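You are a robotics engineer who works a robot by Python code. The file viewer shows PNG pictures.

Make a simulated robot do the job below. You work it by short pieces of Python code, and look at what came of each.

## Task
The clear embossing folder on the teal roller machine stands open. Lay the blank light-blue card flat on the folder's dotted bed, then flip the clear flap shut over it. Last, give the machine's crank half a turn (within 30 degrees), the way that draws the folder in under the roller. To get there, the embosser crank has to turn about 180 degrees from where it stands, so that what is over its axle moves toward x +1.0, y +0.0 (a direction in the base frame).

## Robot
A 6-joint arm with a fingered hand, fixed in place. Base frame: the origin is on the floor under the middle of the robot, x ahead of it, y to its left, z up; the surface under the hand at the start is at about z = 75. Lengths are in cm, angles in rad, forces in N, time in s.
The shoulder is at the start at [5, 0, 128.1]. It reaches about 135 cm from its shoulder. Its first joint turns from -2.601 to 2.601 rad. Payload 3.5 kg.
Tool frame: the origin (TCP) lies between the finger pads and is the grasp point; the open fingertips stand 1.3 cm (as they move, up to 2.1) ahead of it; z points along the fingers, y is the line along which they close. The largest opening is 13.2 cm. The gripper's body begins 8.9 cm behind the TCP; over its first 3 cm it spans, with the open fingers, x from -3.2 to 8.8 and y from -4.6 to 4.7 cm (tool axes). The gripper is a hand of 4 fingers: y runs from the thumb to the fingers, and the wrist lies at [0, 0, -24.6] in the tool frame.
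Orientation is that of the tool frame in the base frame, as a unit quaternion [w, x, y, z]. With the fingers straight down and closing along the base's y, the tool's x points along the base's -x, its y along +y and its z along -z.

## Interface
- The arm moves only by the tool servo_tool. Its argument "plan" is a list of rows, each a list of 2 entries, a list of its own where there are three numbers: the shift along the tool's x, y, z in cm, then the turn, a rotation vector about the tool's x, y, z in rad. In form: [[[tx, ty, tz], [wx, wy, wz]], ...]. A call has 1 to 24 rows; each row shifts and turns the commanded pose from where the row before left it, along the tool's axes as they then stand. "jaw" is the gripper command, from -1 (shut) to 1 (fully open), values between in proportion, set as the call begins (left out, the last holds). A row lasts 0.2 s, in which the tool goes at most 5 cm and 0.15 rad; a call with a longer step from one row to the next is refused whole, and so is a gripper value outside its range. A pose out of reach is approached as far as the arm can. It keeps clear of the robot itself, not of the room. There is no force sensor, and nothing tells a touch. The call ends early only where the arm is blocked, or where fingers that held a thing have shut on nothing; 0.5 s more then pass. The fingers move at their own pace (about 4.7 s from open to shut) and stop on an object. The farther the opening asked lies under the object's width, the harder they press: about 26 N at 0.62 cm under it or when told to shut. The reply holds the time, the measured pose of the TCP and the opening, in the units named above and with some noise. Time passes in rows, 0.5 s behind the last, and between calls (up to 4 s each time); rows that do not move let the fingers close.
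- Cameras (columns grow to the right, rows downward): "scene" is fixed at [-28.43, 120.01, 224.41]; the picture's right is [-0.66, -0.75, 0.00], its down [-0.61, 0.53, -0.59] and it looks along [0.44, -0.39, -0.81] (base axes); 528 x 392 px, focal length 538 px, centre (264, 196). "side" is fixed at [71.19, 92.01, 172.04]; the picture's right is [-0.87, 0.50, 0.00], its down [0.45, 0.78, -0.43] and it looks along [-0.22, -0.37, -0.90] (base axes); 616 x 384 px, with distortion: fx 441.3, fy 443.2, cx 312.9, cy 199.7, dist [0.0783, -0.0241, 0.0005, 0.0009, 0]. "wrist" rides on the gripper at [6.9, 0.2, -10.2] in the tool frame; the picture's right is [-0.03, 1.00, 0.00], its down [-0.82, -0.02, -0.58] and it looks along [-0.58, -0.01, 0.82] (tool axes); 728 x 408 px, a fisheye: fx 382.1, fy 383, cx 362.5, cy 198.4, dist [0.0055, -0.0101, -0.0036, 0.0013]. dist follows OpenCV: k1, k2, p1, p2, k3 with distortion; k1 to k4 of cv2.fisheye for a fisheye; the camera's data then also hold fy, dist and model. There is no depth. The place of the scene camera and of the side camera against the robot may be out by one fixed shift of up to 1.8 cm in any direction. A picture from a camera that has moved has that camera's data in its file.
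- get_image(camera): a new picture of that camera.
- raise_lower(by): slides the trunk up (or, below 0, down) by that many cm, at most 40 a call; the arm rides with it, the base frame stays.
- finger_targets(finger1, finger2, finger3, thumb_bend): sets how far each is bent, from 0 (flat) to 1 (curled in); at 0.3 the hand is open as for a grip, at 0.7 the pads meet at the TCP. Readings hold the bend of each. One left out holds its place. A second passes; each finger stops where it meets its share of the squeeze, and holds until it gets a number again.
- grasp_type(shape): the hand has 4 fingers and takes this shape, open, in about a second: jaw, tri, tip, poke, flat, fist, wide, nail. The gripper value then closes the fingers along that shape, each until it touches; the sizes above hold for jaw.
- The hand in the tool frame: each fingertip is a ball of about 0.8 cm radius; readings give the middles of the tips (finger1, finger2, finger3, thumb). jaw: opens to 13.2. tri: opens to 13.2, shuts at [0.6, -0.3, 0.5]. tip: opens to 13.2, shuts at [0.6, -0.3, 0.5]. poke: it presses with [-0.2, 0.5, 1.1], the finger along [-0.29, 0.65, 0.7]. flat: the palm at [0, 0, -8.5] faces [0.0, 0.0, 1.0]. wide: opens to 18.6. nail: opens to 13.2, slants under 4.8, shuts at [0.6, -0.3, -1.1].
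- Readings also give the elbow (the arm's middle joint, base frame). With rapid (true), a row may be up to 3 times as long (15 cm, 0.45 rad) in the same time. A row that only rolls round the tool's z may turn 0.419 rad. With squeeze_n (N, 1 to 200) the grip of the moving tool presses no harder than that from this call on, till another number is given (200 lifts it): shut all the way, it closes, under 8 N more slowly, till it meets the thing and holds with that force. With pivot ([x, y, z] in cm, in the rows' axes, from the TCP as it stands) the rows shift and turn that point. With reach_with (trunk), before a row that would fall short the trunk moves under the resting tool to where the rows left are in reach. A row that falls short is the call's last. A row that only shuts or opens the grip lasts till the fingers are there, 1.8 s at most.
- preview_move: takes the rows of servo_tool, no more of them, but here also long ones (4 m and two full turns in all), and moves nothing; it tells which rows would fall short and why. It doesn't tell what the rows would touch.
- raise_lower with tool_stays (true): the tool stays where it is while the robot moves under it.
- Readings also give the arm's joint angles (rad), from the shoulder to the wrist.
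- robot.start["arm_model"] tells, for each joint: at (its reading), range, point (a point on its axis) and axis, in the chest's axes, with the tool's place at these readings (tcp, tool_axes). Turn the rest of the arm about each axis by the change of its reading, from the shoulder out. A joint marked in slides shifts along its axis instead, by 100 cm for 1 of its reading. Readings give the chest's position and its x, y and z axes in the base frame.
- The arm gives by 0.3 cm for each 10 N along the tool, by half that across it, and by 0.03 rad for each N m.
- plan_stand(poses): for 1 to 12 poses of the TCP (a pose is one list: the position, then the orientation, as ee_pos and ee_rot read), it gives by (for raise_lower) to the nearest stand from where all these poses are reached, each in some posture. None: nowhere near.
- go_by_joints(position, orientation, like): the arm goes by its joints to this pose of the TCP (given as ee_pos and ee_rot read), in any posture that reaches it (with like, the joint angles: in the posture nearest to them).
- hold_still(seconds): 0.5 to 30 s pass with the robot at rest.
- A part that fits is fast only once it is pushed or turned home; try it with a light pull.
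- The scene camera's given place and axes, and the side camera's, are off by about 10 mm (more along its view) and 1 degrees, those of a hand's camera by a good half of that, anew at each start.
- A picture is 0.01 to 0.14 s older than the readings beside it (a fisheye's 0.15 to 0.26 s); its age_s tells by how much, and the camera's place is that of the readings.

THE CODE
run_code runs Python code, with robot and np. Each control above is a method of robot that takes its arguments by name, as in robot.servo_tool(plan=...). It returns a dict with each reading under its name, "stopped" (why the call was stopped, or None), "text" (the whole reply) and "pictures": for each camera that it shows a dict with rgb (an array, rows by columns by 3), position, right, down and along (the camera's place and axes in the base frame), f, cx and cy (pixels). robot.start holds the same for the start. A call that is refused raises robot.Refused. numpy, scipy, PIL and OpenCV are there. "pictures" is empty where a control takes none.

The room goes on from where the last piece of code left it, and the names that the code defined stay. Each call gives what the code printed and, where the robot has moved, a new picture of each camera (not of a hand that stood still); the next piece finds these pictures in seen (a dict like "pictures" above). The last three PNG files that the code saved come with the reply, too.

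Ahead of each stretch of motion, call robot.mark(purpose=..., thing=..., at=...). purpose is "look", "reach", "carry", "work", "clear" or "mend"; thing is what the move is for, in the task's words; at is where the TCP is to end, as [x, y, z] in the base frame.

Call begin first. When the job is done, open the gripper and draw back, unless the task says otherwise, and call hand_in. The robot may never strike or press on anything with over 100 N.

Request:
begin()

```text
The code runs in /workdir/runs/start0.
time_s: 0.0
ee_pos: [29.58, 73.5, 103.46]
ee_rot: [0.0, 0.0, 1.0, 0.0]
grip_width: 13.2
shape: jaw
bend: [0.3, 0.3, 0.3, 0.3]
fingertips: [[1.76, 7.4, 0.48], [-1.8, 7.33, 0.48], [-1.84, -7.38, 0.55], [1.87, -7.45, 0.48]]
joint angles: [-1.248, 0.0, 0.14, 0.157, 0.0, -1.571, -0.323]
elbow: [26.7, 64.38, 127.95]
trunk travel left (down, up): [-94.6, 2.4]
chest position: [0.0, 0.06, 128.08]
chest axes: [[1.0, -0.0002, 0.0], [0.0002, 1.0, 0.0], [0.0, 0.0, 1.0]]
at 0 s; pictures: scene, wrist, side
```

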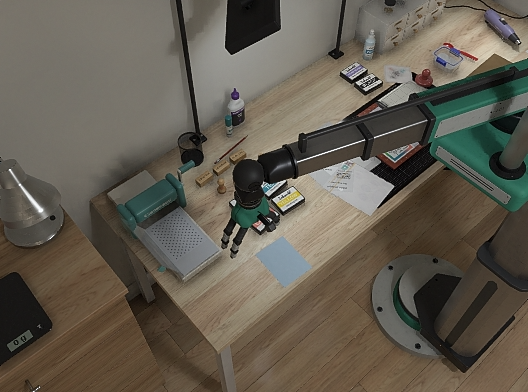

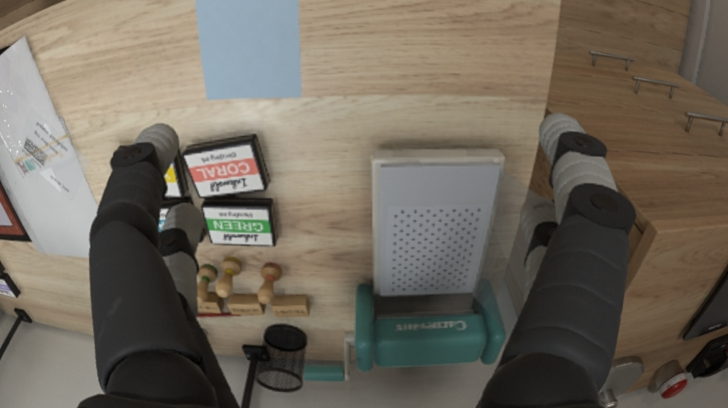

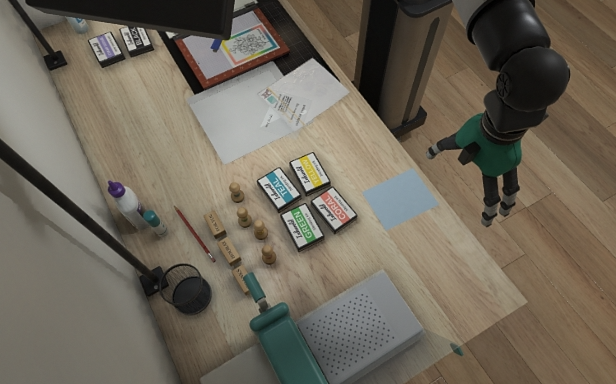

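```python
from PIL import Image
import cv2
print(robot.start.keys())
for k,v in robot.start.items():
    if k!='pictures': print(k,v)
P=robot.start['pictures']
for c in P:
    print(c,{k:v for k,v in P[c].items() if k!='rgb'})
def crop(p,box,s,name):
    im=Image.fromarray(p['rgb']).crop(box)
    im=im.resize((int(im.width*s),int(im.height*s)),Image.BICUBIC); im.save(name)
crop(P['scene'],(100,130,330,310),5,'a.png')
crop(P['side'],(220,160,540,384),4,'b.png')
crop(P['wrist'],(280,120,600,408),3.5,'c.png')
```

```text
dict_keys(['stopped', 'text', 'time_s', 'ee_pos', 'ee_rot', 'grip_width', 'shape', 'bend', 'fingertips', 'joint angles', 'elbow', 'trunk travel left (down, up)', 'chest position', 'chest axes', 'pictures', 'arm_model'])
stopped None
text time_s: 0.0
ee_pos: [29.58, 73.5, 103.46]
ee_rot: [0.0, 0.0, 1.0, 0.0]
grip_width: 13.2
shape: jaw
bend: [0.3, 0.3, 0.3, 0.3]
fingertips: [[1.76, 7.4, 0.48], [-1.8, 7.33, 0.48], [-1.84, -7.38, 0.55], [1.87, -7.45, 0.48]]
joint angles: [-1.248, 0.0, 0.14, 0.157, 0.0, -1.571, -0.323]
elbow: [26.7, 64.38, 127.95]
trunk travel left (down, up): [-94.6, 2.4]
chest position: [0.0, 0.06, 128.08]
chest axes: [[1.0, -0.0002, 0.0], [0.0002, 1.0, 0.0], [0.0, 0.0, 1.0]]
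time_s 0.0
ee_pos [29.58, 73.5, 103.46]
ee_rot [0.0, 0.0, 1.0, 0.0]
grip_width 13.2
shape jaw
bend [0.3, 0.3, 0.3, 0.3]
fingertips [[1.76, 7.4, 0.48], [-1.8, 7.33, 0.48], [-1.84, -7.38, 0.55], [1.87, -7.45, 0.48]]
joint angles [-1.248, 0.0, 0.14, 0.157, 0.0, -1.571, -0.323]
elbow [26.7, 64.38, 127.95]
trunk travel left (down, up) [-94.6, 2.4]
chest position [0.0, 0.06, 128.08]
chest axes [[1.0, -0.0002, 0.0], [0.0002, 1.0, 0.0], [0.0, 0.0, 1.0]]
arm_model {'at': [-1.24739, 0.00017, 0.13893, 0.15673, 0.0, -1.5708, -0.32323], 'range': [[-2.56563, 2.56563], [0.0, 0.0], [0.0, 0.31416], [0.0, 0.31416], [-2.86234, 2.86234], [-2.00713, 2.00713], [-3.00197, 3.00197]], 'point': [[5.0, 0.0, -11.0], [5.0, 0.0, 0.0], [20.85, 47.31, 0.0], [26.47, 64.07, 0.0], [26.47, 64.07, 0.0], [29.65, 73.55, 0.0], [29.65, 73.55, -6.5]], 'axis': [[0.0, 0.0, -1.0], [0.0, 0.0, 0.0], [0.3177, 0.9482, 0.0], [0.3177, 0.9482, 0.0], [0.3177, 0.9482, 0.0], [0.9482, -0.3177, 0.0], [0.0, 0.0, -1.0]], 'slides': [False, False, True, True, False, False, False], 'tcp': [29.65, 73.55, -24.63], 'tool_axes': [[-1.0, 0.0002, 0.0], [0.0002, 1.0, 0.0], [0.0, 0.0, -1.0]]}
scene {'position': array([-28.43, 120.01, 224.41]), 'right': array([-0.6592, -0.7519,  0.    ]), 'down': array([-0.6064,  0.5316, -0.5914]), 'along': array([ 0.4447, -0.3899, -0.8064]), 'f': 538.5, 'cx': 264.0, 'cy': 196.0, 'age_s': 0.019}
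wrist {'position': array([ 22.78,  73.71, 113.63]), 'right': array([2.410e-02, 9.997e-01, 6.000e-04]), 'down': array([ 0.8156, -0.02  ,  0.5782]), 'along': array([ 0.578 , -0.0135, -0.8159]), 'f': 382.1, 'cx': 362.5, 'cy': 198.4, 'fy': 383.0, 'dist': array([ 0.0055, -0.0101, -0.0036,  0.0013]), 'model': 'fisheye', 'age_s': 0.212}
side {'position': array([ 71.19,  92.01, 172.04]), 'right': array([-0.8662,  0.4996,  0.    ]), 'down': array([ 0.4505,  0.7811, -0.4325]), 'along': array([-0.2161, -0.3746, -0.9016]), 'f': 441.3, 'cx': 312.9, 'cy': 199.7, 'fy': 443.2, 'dist': array([ 0.0783, -0.0241,  0.0005,  0.0009,  0.    ]), 'model': 'radial', 'age_s': 0.038}
at 0 s; pictures: a.png, b.png, c.png
```

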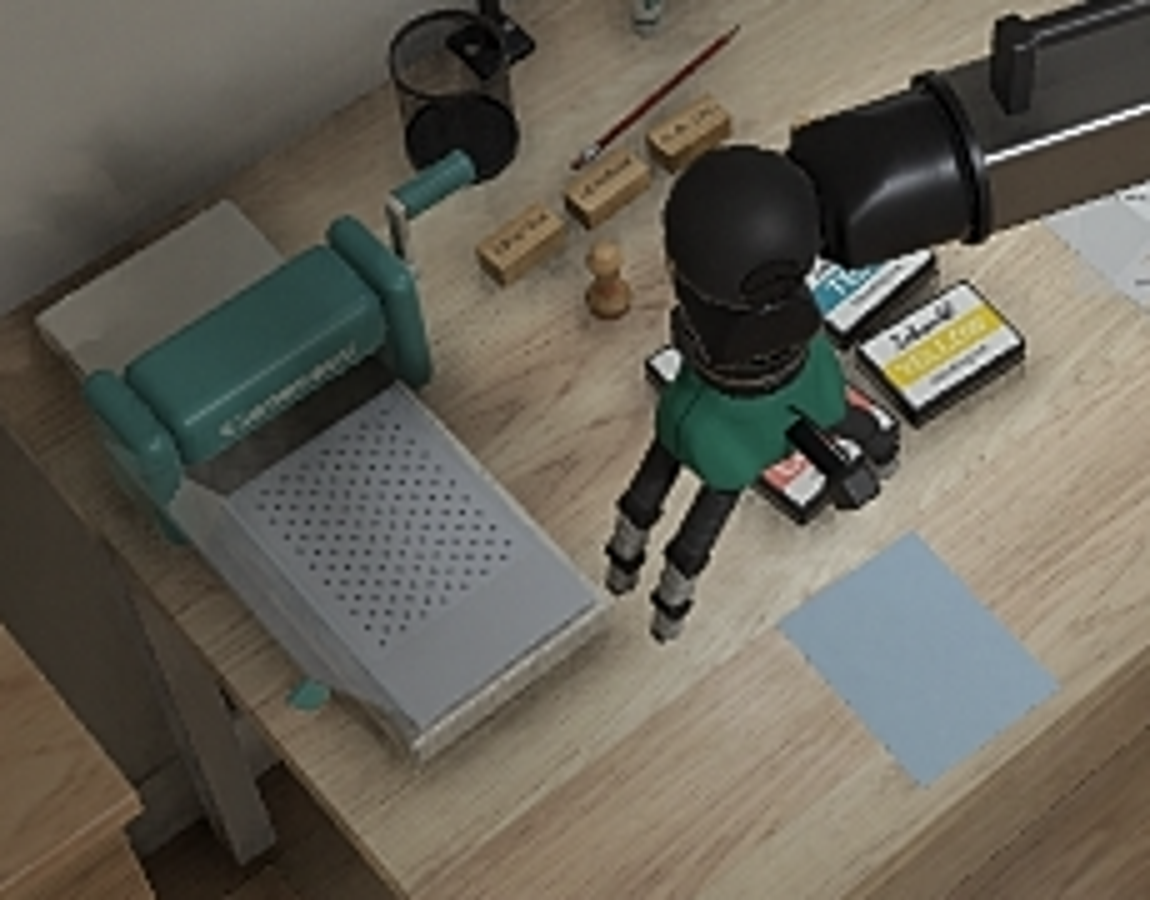

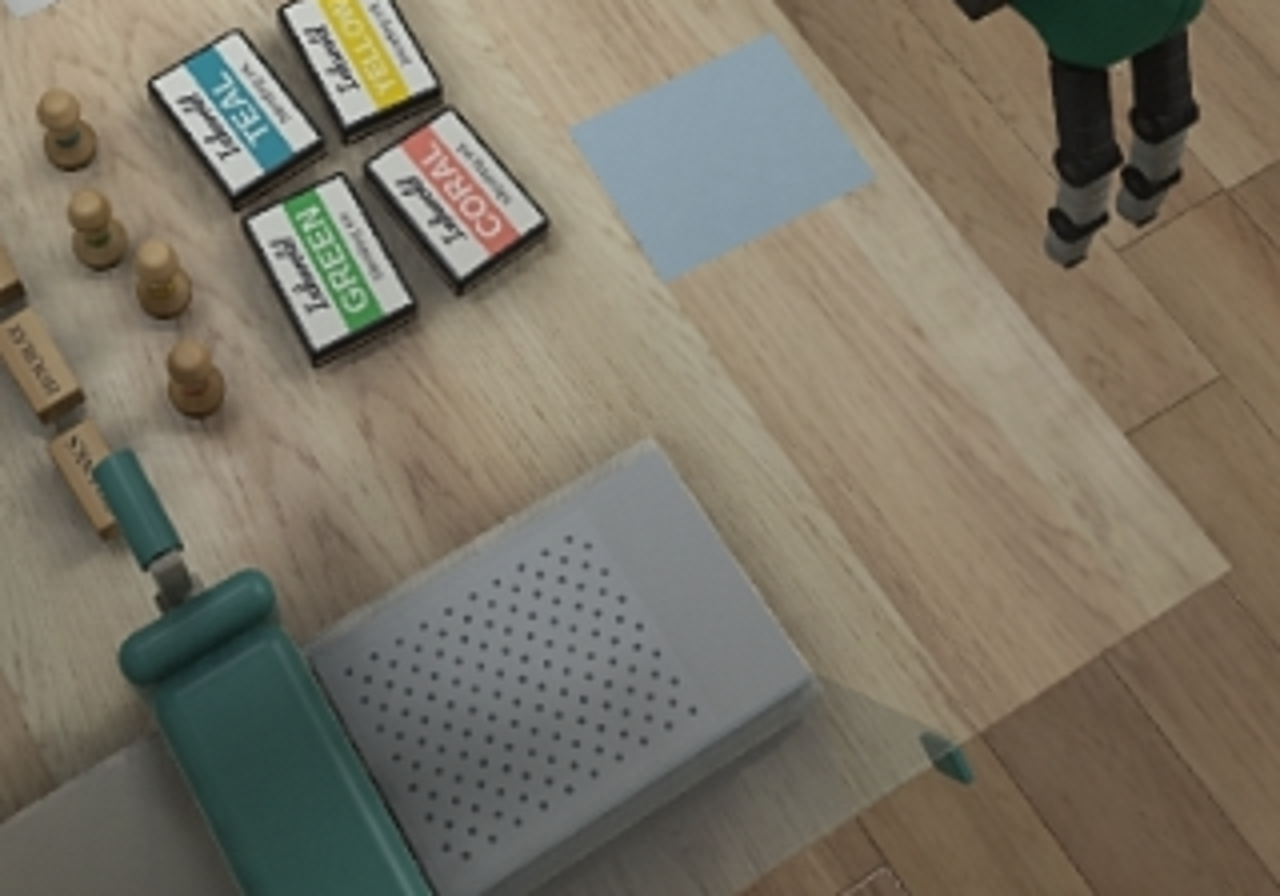

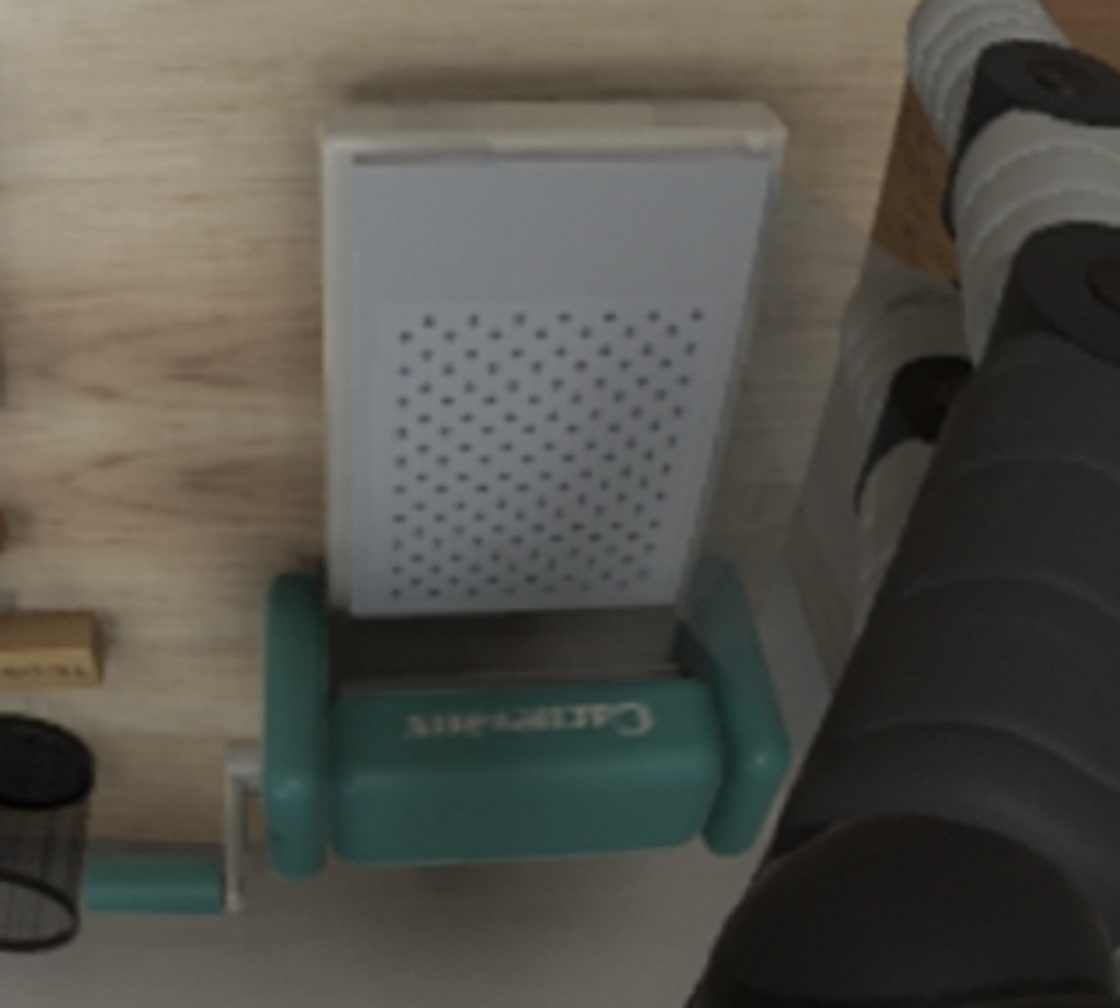

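```python
def avg(cam,n=8):
    acc=None
    for i in range(n):
        r=robot.get_image(camera=cam); p=r['pictures'][cam]
        a=p['rgb'].astype(float); acc=a if acc is None else acc+a
    p=dict(p); p['rgb']=(acc/n).round().astype(np.uint8); return p
A0={c:avg(c) for c in ['scene','side','wrist']}
def ray(p,u,v):
    f=p['f'];fy=p.get('fy',f)
    K=np.array([[f,0,p['cx']],[0,fy,p['cy']],[0,0,1.]])
    pt=np.array([[[u,v]]],float)
    m=p.get('model')
    if m=='fisheye': x,y=cv2.fisheye.undistortPoints(pt,K,np.array(p['dist'],float))[0,0]
    elif m: x,y=cv2.undistortPoints(pt,K,np.array(p['dist'],float))[0,0]
    else: x,y=(u-p['cx'])/f,(v-p['cy'])/fy
    d=x*np.array(p['right'])+y*np.array(p['down'])+np.array(p['along'])
    return np.array(p['position'],float),d/np.linalg.norm(d)
def proj(p,X):
    X=np.atleast_2d(np.array(X,float))-p['position']
    c=np.stack([X@p['right'],X@p['down'],X@p['along']],1)
    f=p['f'];fy=p.get('fy',f); m=p.get('model')
    x=c[:,0]/c[:,2];y=c[:,1]/c[:,2]
    if m=='fisheye':
        rr=np.hypot(c[:,0],c[:,1]);th=np.arctan2(rr,c[:,2]);k=p['dist']
        td=th*(1+k[0]*th**2+k[1]*th**4+k[2]*th**6+k[3]*th**8)
        x=td*c[:,0]/np.maximum(rr,1e-9);y=td*c[:,1]/np.maximum(rr,1e-9)
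    elif m:
        k1,k2,p1,p2,k3=p['dist'];r2=x*x+y*y;s=1+k1*r2+k2*r2**2+k3*r2**3
        x,y=x*s+2*p1*x*y+p2*(r2+2*x*x),y*s+p1*(r2+2*y*y)+2*p2*x*y
    return np.stack([f*x+p['cx'],fy*y+p['cy']],1)
def onz(p,u,v,z):
    o,d=ray(p,u,v);return o+d*(z-o[2])/d[2]
def tri(obs):
    A=np.zeros((3,3));b=np.zeros(3)
    rs=[ray(*o) for o in obs]
    for o,d in rs:
        M=np.eye(3)-np.outer(d,d);A+=M;b+=M@o
    X=np.linalg.solve(A,b)
    return X,[round(float(np.linalg.norm(np.cross(X-o,d))),2) for o,d in rs]
from PIL import ImageDraw
def gcrop(p,box,s,name,step=10,pts=None,gain=1.0):
    a=np.clip(p['rgb'].astype(float)*gain,0,255).astype(np.uint8)
    im=Image.fromarray(a).crop(box)
    im=im.resize((int(im.width*s),int(im.height*s)),Image.BICUBIC)
    d=ImageDraw.Draw(im)
    for u in range((box[0]//step+1)*step,box[2],step):
        x=(u-box[0]+.5)*s; d.line([(x,0),(x,8)],fill='yellow'); d.text((x-8,9),str(u),fill='yellow')
        for v in range((box[1]//step+1)*step,box[3],step):
            y=(v-box[1]+.5)*s; d.ellipse([x-.8,y-.8,x+.8,y+.8],fill='yellow')
    for v in range((box[1]//step+1)*step,box[3],step):
        y=(v-box[1]+.5)*s; d.line([(0,y),(8,y)],fill='yellow'); d.text((10,y-5),str(v),fill='yellow')
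    if pts is not None:
        for u,v in pts:
            x=(u-box[0]+.5)*s;y=(v-box[1]+.5)*s
            d.line([(x-5,y),(x+5,y)],fill='red');d.line([(x,y-5),(x,y+5)],fill='red')
    im.save(name)
gcrop(A0['scene'],(100,150,230,290),8,'a.png',gain=1.4)
gcrop(A0['side'],(230,260,480,384),5,'b.png',gain=1.5)
gcrop(A0['wrist'],(170,0,600,408),2.7,'c.png',step=20,gain=1.3)
print(robot.get_image(camera='side')['text'])
```

```text
taken
at 0 s; pictures: a.png, b.png, c.png
```

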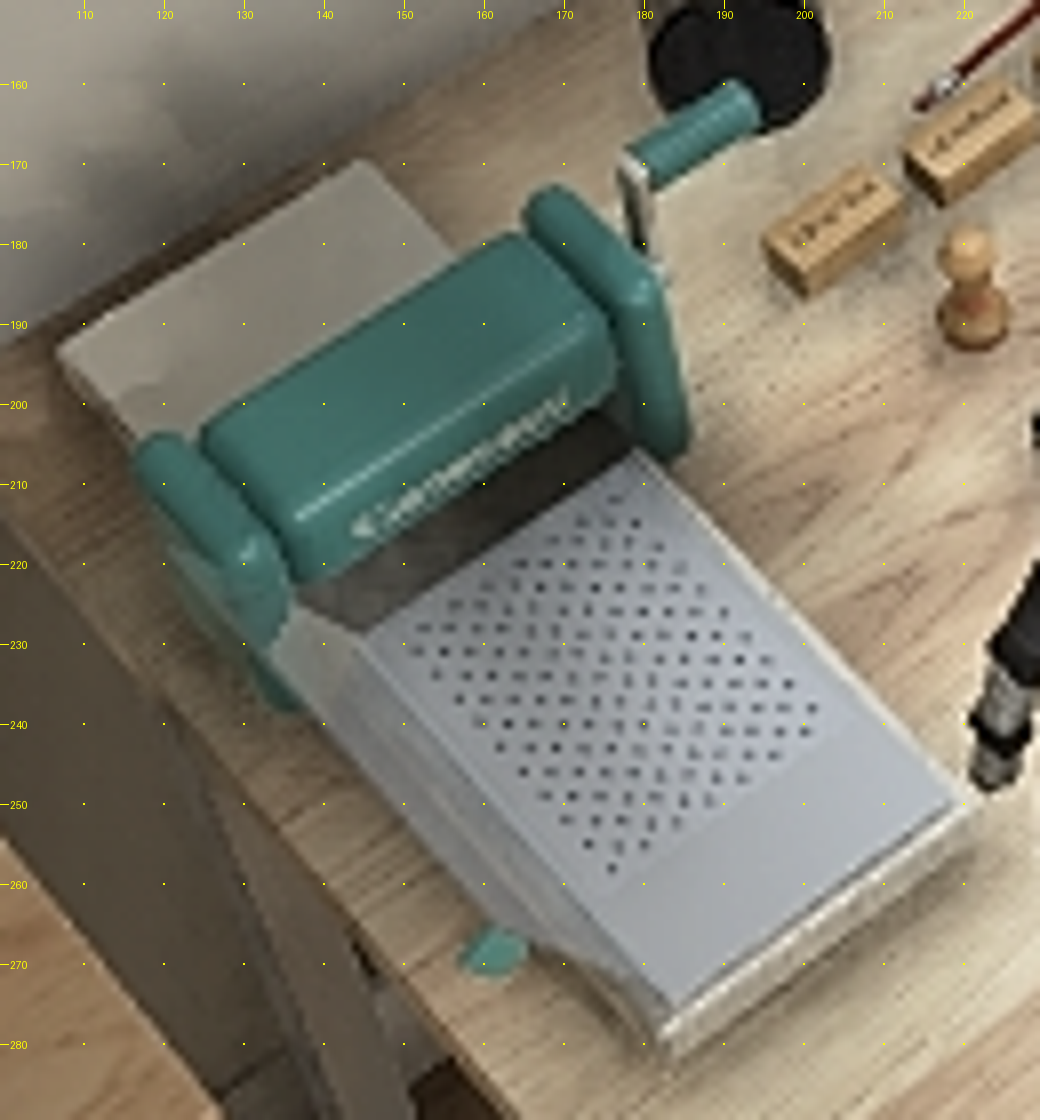

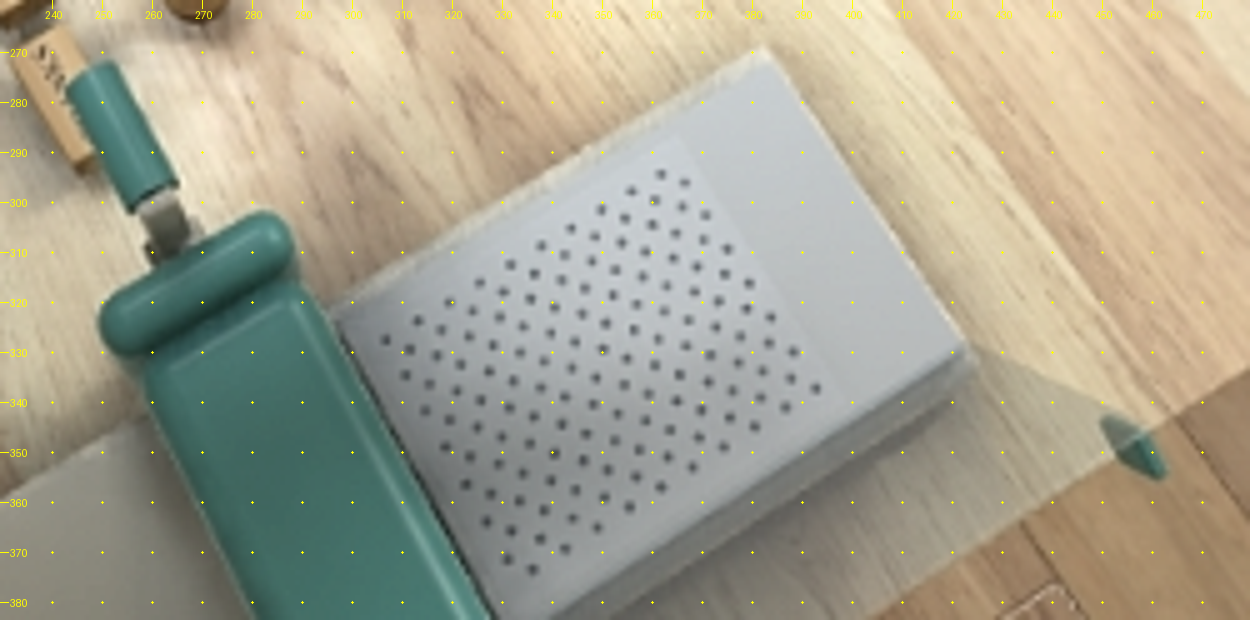

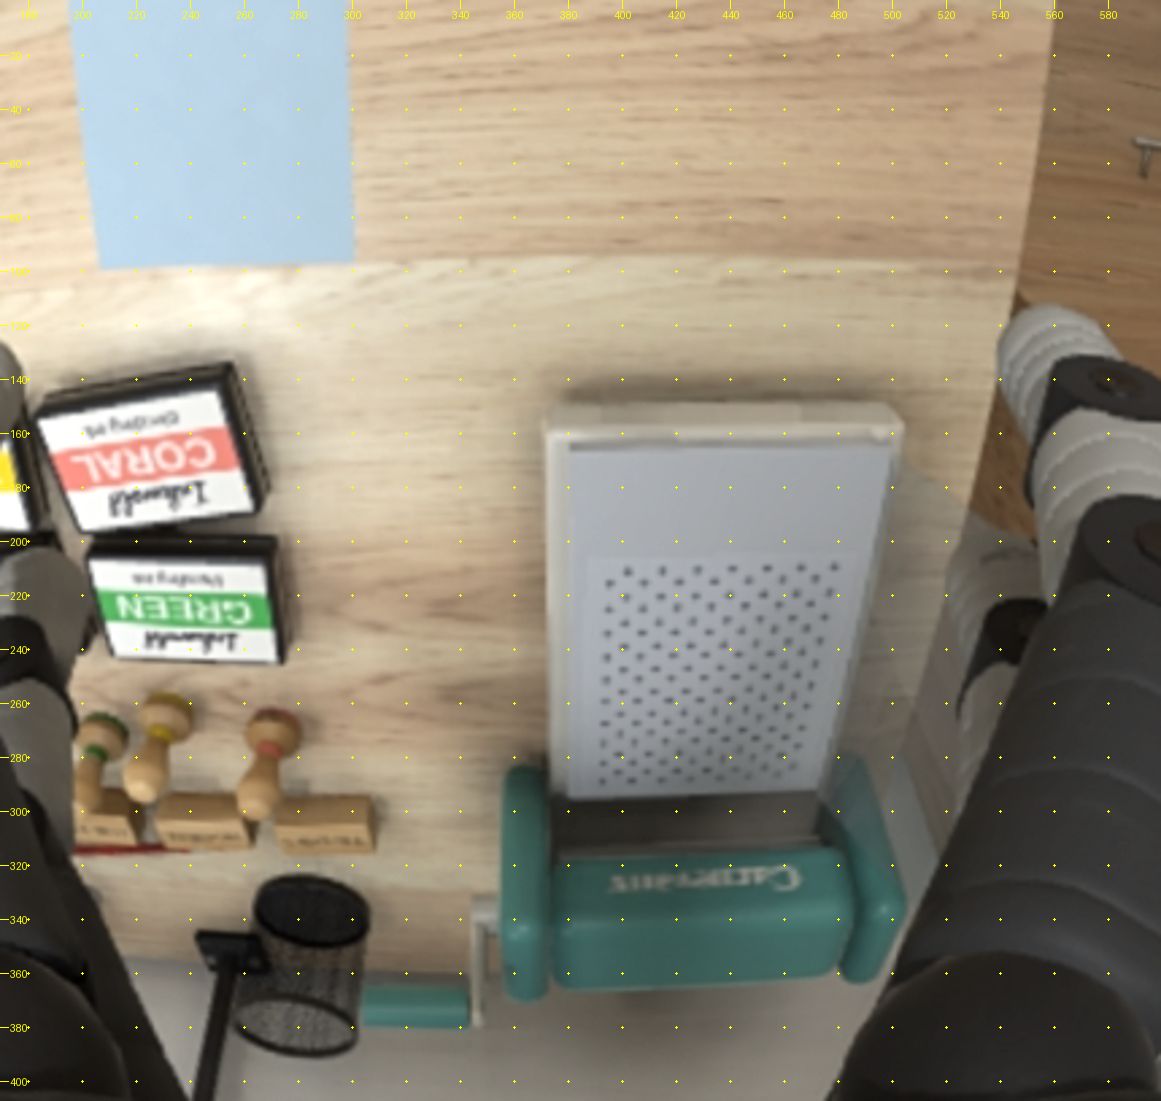

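```python
gcrop(A0['scene'],(205,170,335,300),8,'a.png',gain=1.4)
gcrop(A0['side'],(350,120,540,320),5.5,'b.png',gain=1.4)
gcrop(A0['side'],(150,140,370,330),5,'c.png',gain=1.4)
```

```text
at 0 s; pictures: a.png, b.png, c.png
```

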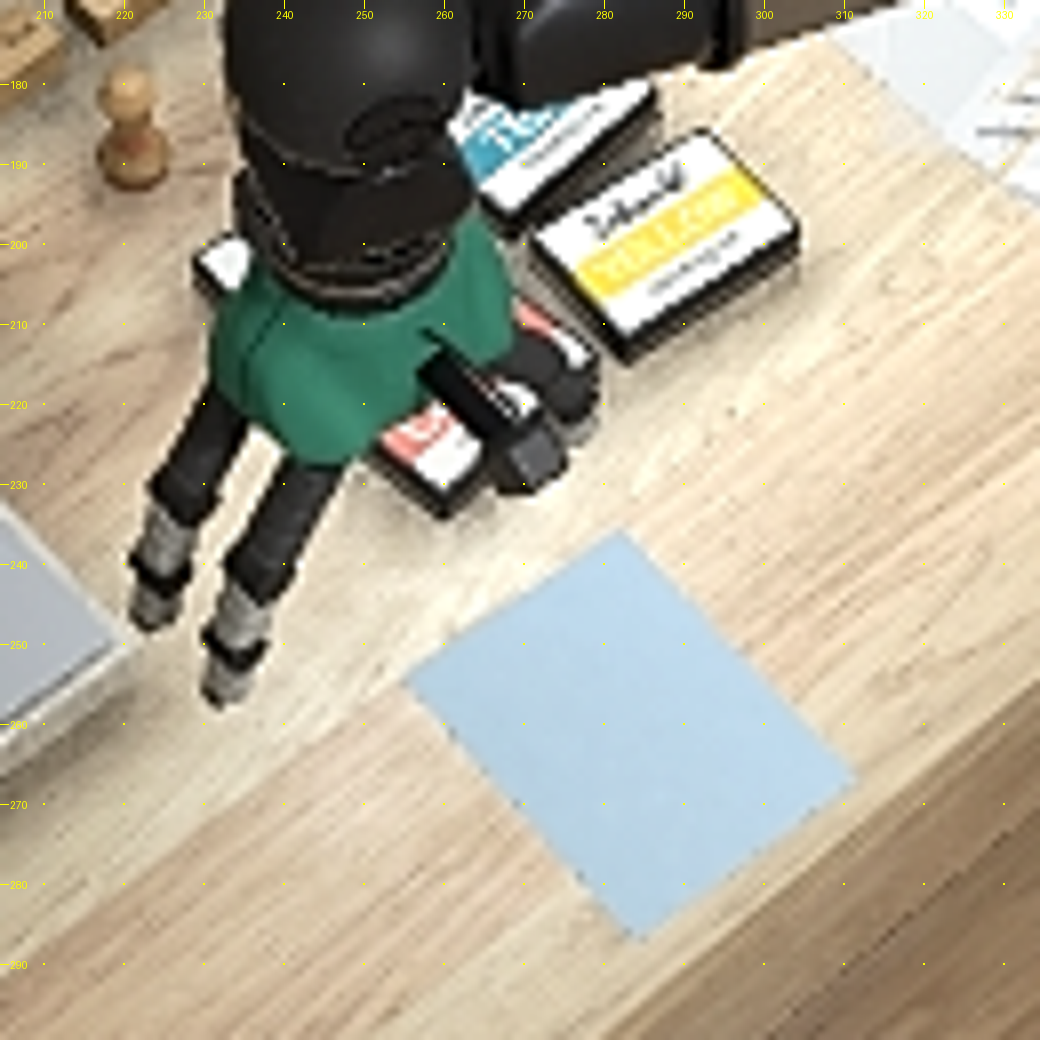

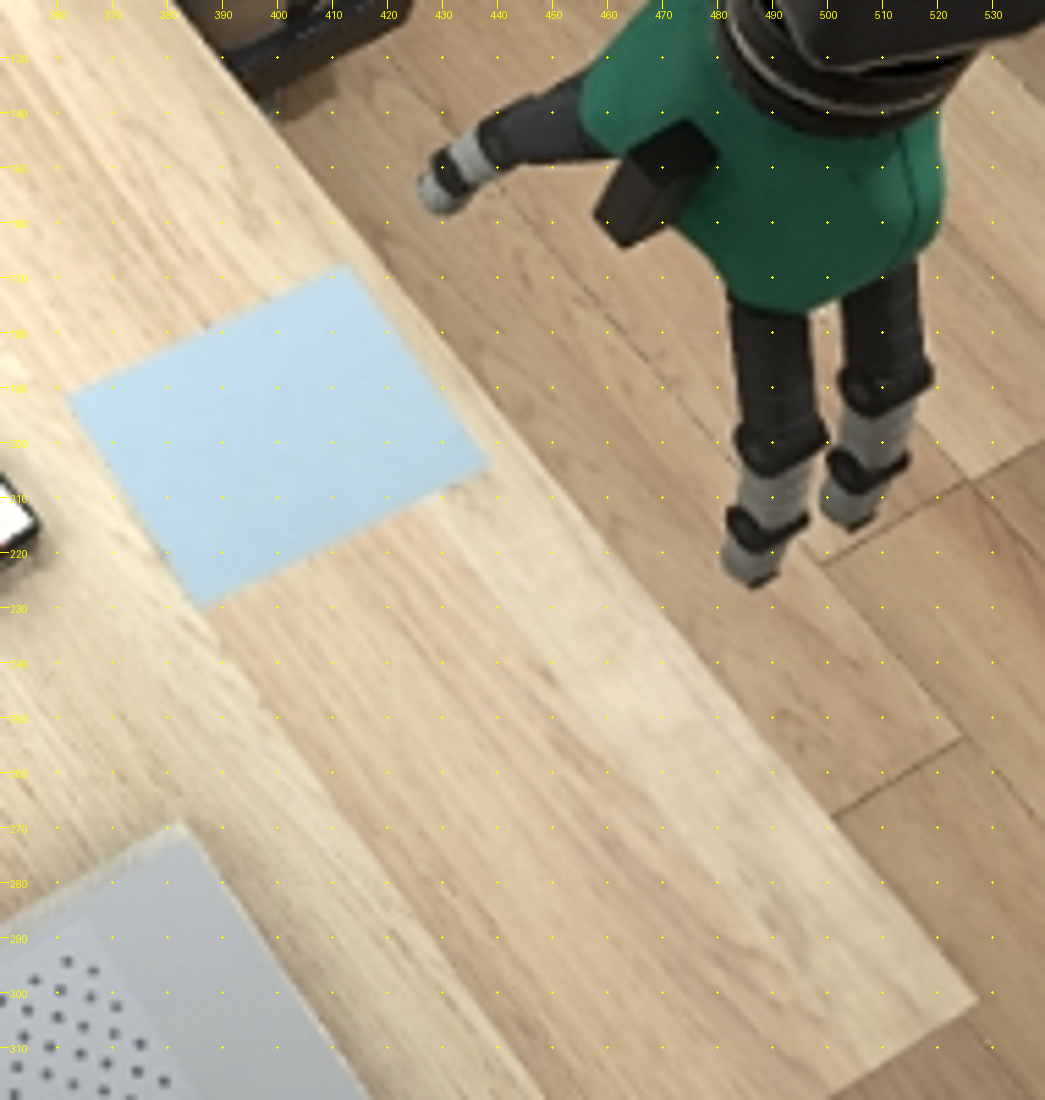

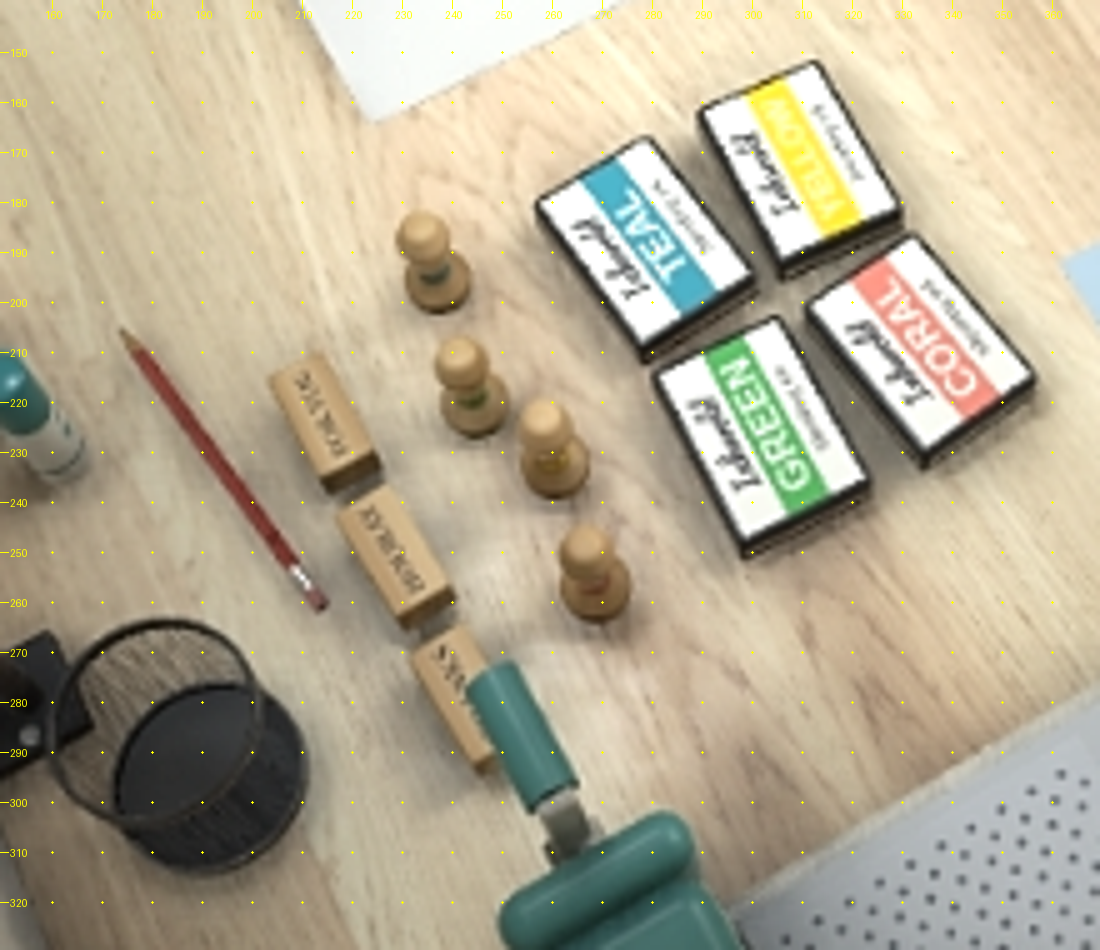

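```python
from scipy.spatial.transform import Rotation as Rot
from scipy.optimize import least_squares
def Rq(q): return Rot.from_quat([q[1],q[2],q[3],q[0]]).as_matrix()
def qR(R):
    x,y,z,w=Rot.from_matrix(R).as_quat(); return [w,x,y,z]
st=robot.start
def tips(r): return np.array(r['ee_pos'])+np.array(r['fingertips'])@Rq(r['ee_rot']).T
T=tips(st)
for c in A0: print(c,proj(A0[c],T).round(1).tolist())
gcrop(A0['wrist'],(80,90,660,330),2.2,'c.png',step=20,gain=1.5,pts=proj(A0['wrist'],T))
obs={
'cardA':{'scene':(281.9,235.5),'side':(361.7,191.6),'wrist':(206.5,99.2)},
'cardB':{'scene':(254.6,254.4),'side':(386.0,230.2),'wrist':(301.2,97)},
'cardC':{'scene':(311.6,266.8),'side':(412.5,167.3)},
'cardD':{'scene':(284.1,287.2),'side':(438.6,204.2)},
'd1':{'scene':(201,238),'side':(361.7,294.4),'wrist':(395.3,215.3)},
'd2':{'scene':(200.2,241),'side':(366.5,296),'wrist':(402,211.3)},
'd3':{'scene':(176,258),'side':(392.7,337.1),'wrist':(478.6,209.5)},
'd4':{'scene':(176.5,211.7),'side':(306.6,327.5),'wrist':(392.6,288.7)},
'd5':{'scene':(151.5,230.8),'side':(336,373.4),'wrist':(463.6,283.9)},
'peg':{'scene':(220.3,181.3),'side':(266.9,249.5),'wrist':(265,295.5)},
'hend':{'scene':(192.3,162.3),'side':(247.7,274.3),'wrist':(304,372)},
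'tab':{'scene':(161.2,268.3),'side':(456.2,349)},
'y1':{'scene':(292.3,185.7),'side':(312.6,151.9)},
'y2':{'scene':(282.8,211.6),'side':(329,181.3)},
'cor1':{'scene':(259.8,231),'side':(355.6,214.6),'wrist':(251,144.5)},
}
for k,o in obs.items():
    X,e=tri([(A0[c],*o[c]) for c in o]); print(k,X.round(2),e)
gcrop(A0['scene'],(180,300,290,392),8,'a.png',gain=1.4)
```

```text
scene [[234.1, 261.9], [225.6, 252.7], [267.9, 221.6], [277.3, 230.0]]
side [[502.0, 209.5], [484.9, 218.9], [431.5, 154.1], [448.0, 144.8]]
wrist [[576.8, 134.0], [551.6, 216.9], [175.4, 223.8], [144.2, 140.9]]
cardA [36.65 55.68 76.12] [1.34, 0.5, 1.03]
cardB [37.14 66.79 76.34] [1.18, 0.73, 0.9]
cardC [22.62 56.42 77.12] [0.72, 0.72]
cardD [23.14 67.58 77.15] [0.8, 0.8]
d1 [51.05 76.8  79.17] [1.53, 0.84, 1.11]
d2 [50.37 77.61 79.22] [1.44, 0.83, 1.05]
d3 [50.36 86.93 79.3 ] [1.46, 1.0, 1.08]
d4 [64.57 76.75 78.65] [1.71, 0.88, 1.12]
d5 [63.82 87.03 78.89] [1.55, 0.95, 1.03]
peg [64.19 58.55 79.98] [1.55, 0.66, 0.99]
hend [70.58 64.24 88.61] [1.6, 0.76, 0.99]
tab [44.75 94.63 92.21] [0.75, 0.75]
y1 [44.55 44.83 86.34] [1.02, 1.02]
y2 [42.92 50.06 78.76] [0.83, 0.83]
cor1 [41.77 60.61 77.8 ] [1.36, 0.51, 1.03]
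at 0 s; pictures: c.png, a.png
```

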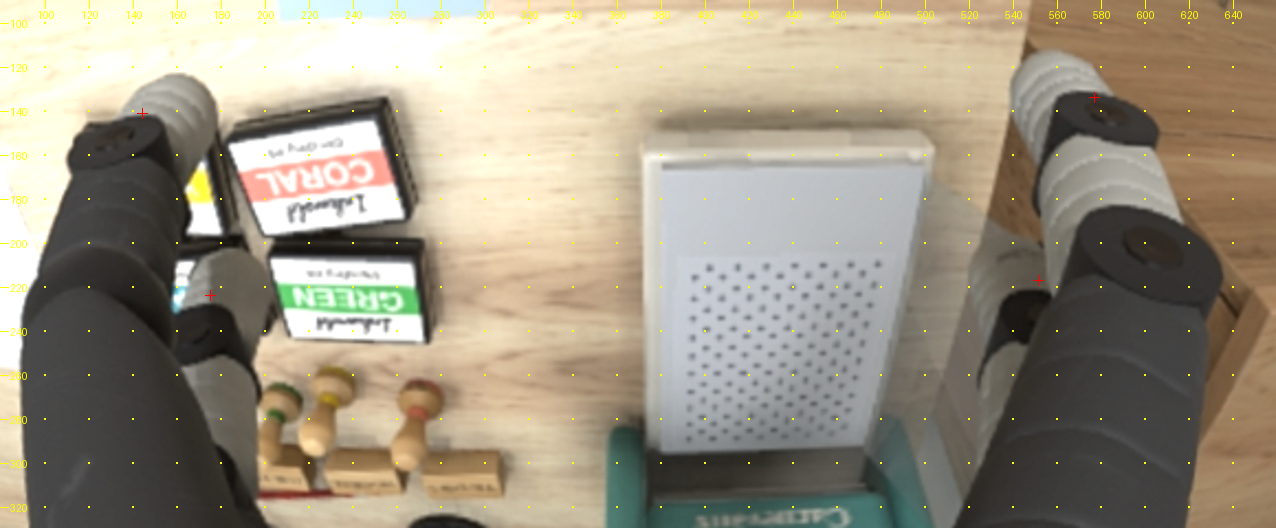

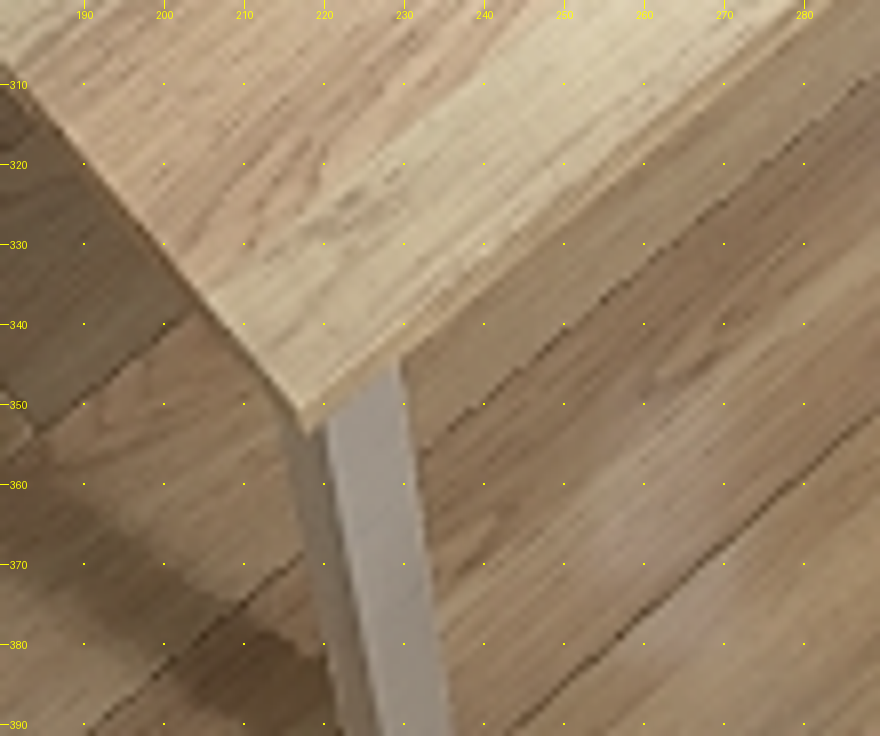

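```python
obs['y1']={'scene':(292.3,185.7),'side':(289.7,161.7)}
obs['y3']={'scene':(304.2,197.7),'side':(312.6,151.9)}
obs['tc']={'scene':(217.2,350.2),'side':(527.6,301.2)}
def adj(p,x):
    # x: shift (cam axes) and rotvec (cam axes)
    q=dict(p);B=np.stack([p['right'],p['down'],p['along']],1).astype(float)
    U,_,Vt=np.linalg.svd(B);B=U@Vt
    q['position']=np.array(p['position'])+B@x[:3]
    B2=B@Rot.from_rotvec(x[3:6]).as_matrix()
    q['right'],q['down'],q['along']=B2.T
    return q
cams=['scene','side','wrist']
# general observation list: (name, cam, picture, uv, sigma)
OB=[(k,c,A0[c],uv,0.4 if k[0] in 'dc' and k!='cor1' else 0.8) for k,o in obs.items() for c,uv in o.items()]
KN=[(T[0],'scene',A0['scene'],(232.7,254.6),0.8),(T[1],'scene',A0['scene'],(223.9,245.1),0.8),
    (T[0],'side',A0['side'],(503.7,210.8),1),(T[1],'side',A0['side'],(486,221.2),1),(T[2],'side',A0['side'],(430,154.2),1),
    (T[0],'wrist',A0['wrist'],(562,134),5),(T[3],'wrist',A0['wrist'],(157,144),5),(T[2],'wrist',A0['wrist'],(183,222),5),(T[1],'wrist',A0['wrist'],(540,217),5)]
planes={'table':['cardA','cardB','cardC','cardD','tc'],'bed':['d1','d2','d3','d4','d5']}
def BA(verbose=True):
    global CX,PT
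    names=sorted({o[0] for o in OB})
    X0=np.array([tri([(o[2],*o[3]) for o in OB if o[0]==n])[0] for n in names])
    def res(x):
        cx={c:x[6*i:6*i+6] for i,c in enumerate(cams)};X=dict(zip(names,x[18:].reshape(-1,3)))
        r=[];cache={}
        def g(c,p):
            if id(p) not in cache: cache[id(p)]=adj(p,cx[c])
            return cache[id(p)]
        for n,c,p,uv,s in OB: r+=list((proj(g(c,p),X[n])[0]-uv)/s)
        for Xk,c,p,uv,s in KN: r+=list((proj(g(c,p),Xk)[0]-uv)/s)
        for c in cams:
            r+=list(cx[c]/(np.array([.4,.4,.6,.007,.007,.007]) if c=='wrist' else np.array([1.1,1.1,1.6,.012,.012,.012])))
        for pl,ns in planes.items():
            z=np.array([X[n][2] for n in ns]); r+=list((z-z.mean())/0.03)
        r.append((X['cardA'][2]-75)/0.5)
        return np.array(r)
    s=least_squares(res,np.r_[np.zeros(18),X0.ravel()],loss='soft_l1')
    CX={c:s.x[6*i:6*i+6] for i,c in enumerate(cams)};PT=dict(zip(names,s.x[18:].reshape(-1,3)))
    cov=np.linalg.inv(s.jac.T@s.jac);sd=np.sqrt(np.diag(cov))
    if verbose:
        for c in cams: print(c,CX[c].round(3))
        for i,n in enumerate(names): print(n,PT[n].round(2),sd[18+3*i:21+3*i].round(2))
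        print(res(s.x).round(1))
BA()
def C(p,c): return adj(p,CX[c])
```

```text
scene [ 0.213  0.263  0.562 -0.012  0.    -0.003]
side [ 7.860e-01  2.040e-01  2.168e+00  7.000e-03 -1.000e-03  4.000e-03]
wrist [ 0.136  0.028 -0.957  0.001 -0.004 -0.   ]
cardA [35.82 55.52 75.01] [0.19 0.25 0.33]
cardB [36.41 66.68 75.01] [0.18 0.17 0.33]
cardC [21.36 56.19 75.01] [0.21 0.26 0.33]
cardD [21.91 67.4  75.01] [0.19 0.2  0.33]
cor1 [40.98 60.66 77.03] [0.23 0.23 0.41]
d1 [50.11 76.93 78.7 ] [0.23 0.16 0.29]
d2 [49.49 77.71 78.7 ] [0.22 0.16 0.28]
d3 [49.49 87.05 78.71] [0.23 0.18 0.29]
d4 [63.29 76.94 78.7 ] [0.33 0.21 0.29]
d5 [62.68 87.09 78.71] [0.32 0.22 0.29]
hend [68.91 64.65 88.95] [0.38 0.25 0.29]
peg [62.79 58.97 80.28] [0.36 0.27 0.35]
tab [43.67 94.53 89.73] [0.22 0.21 0.39]
tc [19.83 94.77 75.01] [0.25 0.25 0.33]
y1 [47.27 40.5  77.01] [0.33 0.45 0.6 ]
y2 [41.69 49.9  76.74] [0.28 0.37 0.56]
y3 [41.01 40.88 76.97] [0.31 0.44 0.58]
[ 0.2 -0.1 -0.1  0.3 -0.  -0.1 -0.2 -0.6 -0.3 -0.1  0.2 -0.3  0.3 -0.1
  0.   0.2 -0.7 -0.1  0.2 -0.6  0.3  0.7  0.3 -0.4  0.1  0.6  0.3 -0.1
 -0.2  0.   0.2 -0.1 -0.2  0.6 -0.3  0.1 -0.1 -0.1 -0.1  0.6  0.4 -0.4
 -0.   1.2 -0.3 -0.4 -0.2  0.4 -0.3 -1.   0.3 -0.5  0.1  0.1  0.1 -0.1
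  1.1  0.2 -0.2  0.1  0.2  0.1 -0.1  0.1 -0.  -0.1 -0.1  0.1 -0.  -0.1
  0.  -0.   0.   0.  -0.4 -0.2  0.3  0.5 -0.4 -0.1 -0.1  0.1 -0.  -0.1
 -0.3  0.2 -0.1 -0.2  0.1 -0.3  0.5  0.  -0.   0.4  0.1 -0.4  0.7  0.4
 -0.   0.6 -0.2 -0.   0.3 -0.  -0.1 -0.3  0.2  0.2  0.4 -1.   0.  -0.3
  0.7  0.2  1.4  0.6 -0.1  0.3  0.3  0.1 -1.6  0.1 -0.6 -0.   0.   0.
  0.  -0.1  0.  -0.2  0.   0.2 -0.3  0.3  0. ]
at 0 s; pictures: none, as the robot has not moved
```

```python
S,D,W=[C(A0[c],c) for c in cams]
print('table edge',[onz(D,u,v,75).round(2) for u,v in [(381,120),(527.6,301.2),(279,0)]])
print('folder corners (wrist)',[onz(W,u,v,78.7).round(2) for u,v in [(380,166.5),(499.5,165),(380,295.5),(472.5,292)]])
print('folder corners (scene)',[onz(S,u,v,78.7).round(2) for u,v in [(219,249.5),(184.5,274.5),(179.3,205.5),(145.5,228.7)]])
print('dotted decal',[onz(D,u,v,78.7).round(2) for u,v in [(364,286.5),(398.5,338.5)]],[onz(W,u,v,78.7).round(2) for u,v in [(387,205.5),(487,203.5)]])
print('tray',[onz(W,u,v,78.3).round(2) for u,v in [(371.5,158),(504.5,157)]])
gcrop(A0['scene'],(290,40,528,392),3.5,'a.png',step=20,gain=1.5)
gcrop(A0['wrist'],(250,270,400,400),8,'b.png',gain=1.8)
gcrop(A0['side'],(225,255,305,335),12,'c.png',gain=1.6)
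```

```text
table edge [array([20.09, 40.44, 75.  ]), array([19.83, 94.8 , 75.  ]), array([ 22.35, -11.51,  75.  ])]
folder corners (wrist) [array([43.35, 75.11, 78.7 ]), array([43.31, 88.64, 78.7 ]), array([64.61, 75.17, 78.7 ]), array([64.7, 88.8, 78.7])]
folder corners (scene) [array([43.26, 75.21, 78.7 ]), array([43.29, 88.35, 78.7 ]), array([64.74, 74.75, 78.7 ]), array([64.51, 88.09, 78.7 ])]
dotted decal [array([48.83, 75.8 , 78.7 ]), array([48.62, 87.84, 78.7 ])] [array([48.61, 75.92, 78.7 ]), array([48.64, 87.99, 78.7 ])]
tray [array([42.5, 74.2, 78.3]), array([42.5 , 89.24, 78.3 ])]
at 0 s; pictures: a.png, b.png, c.png
```

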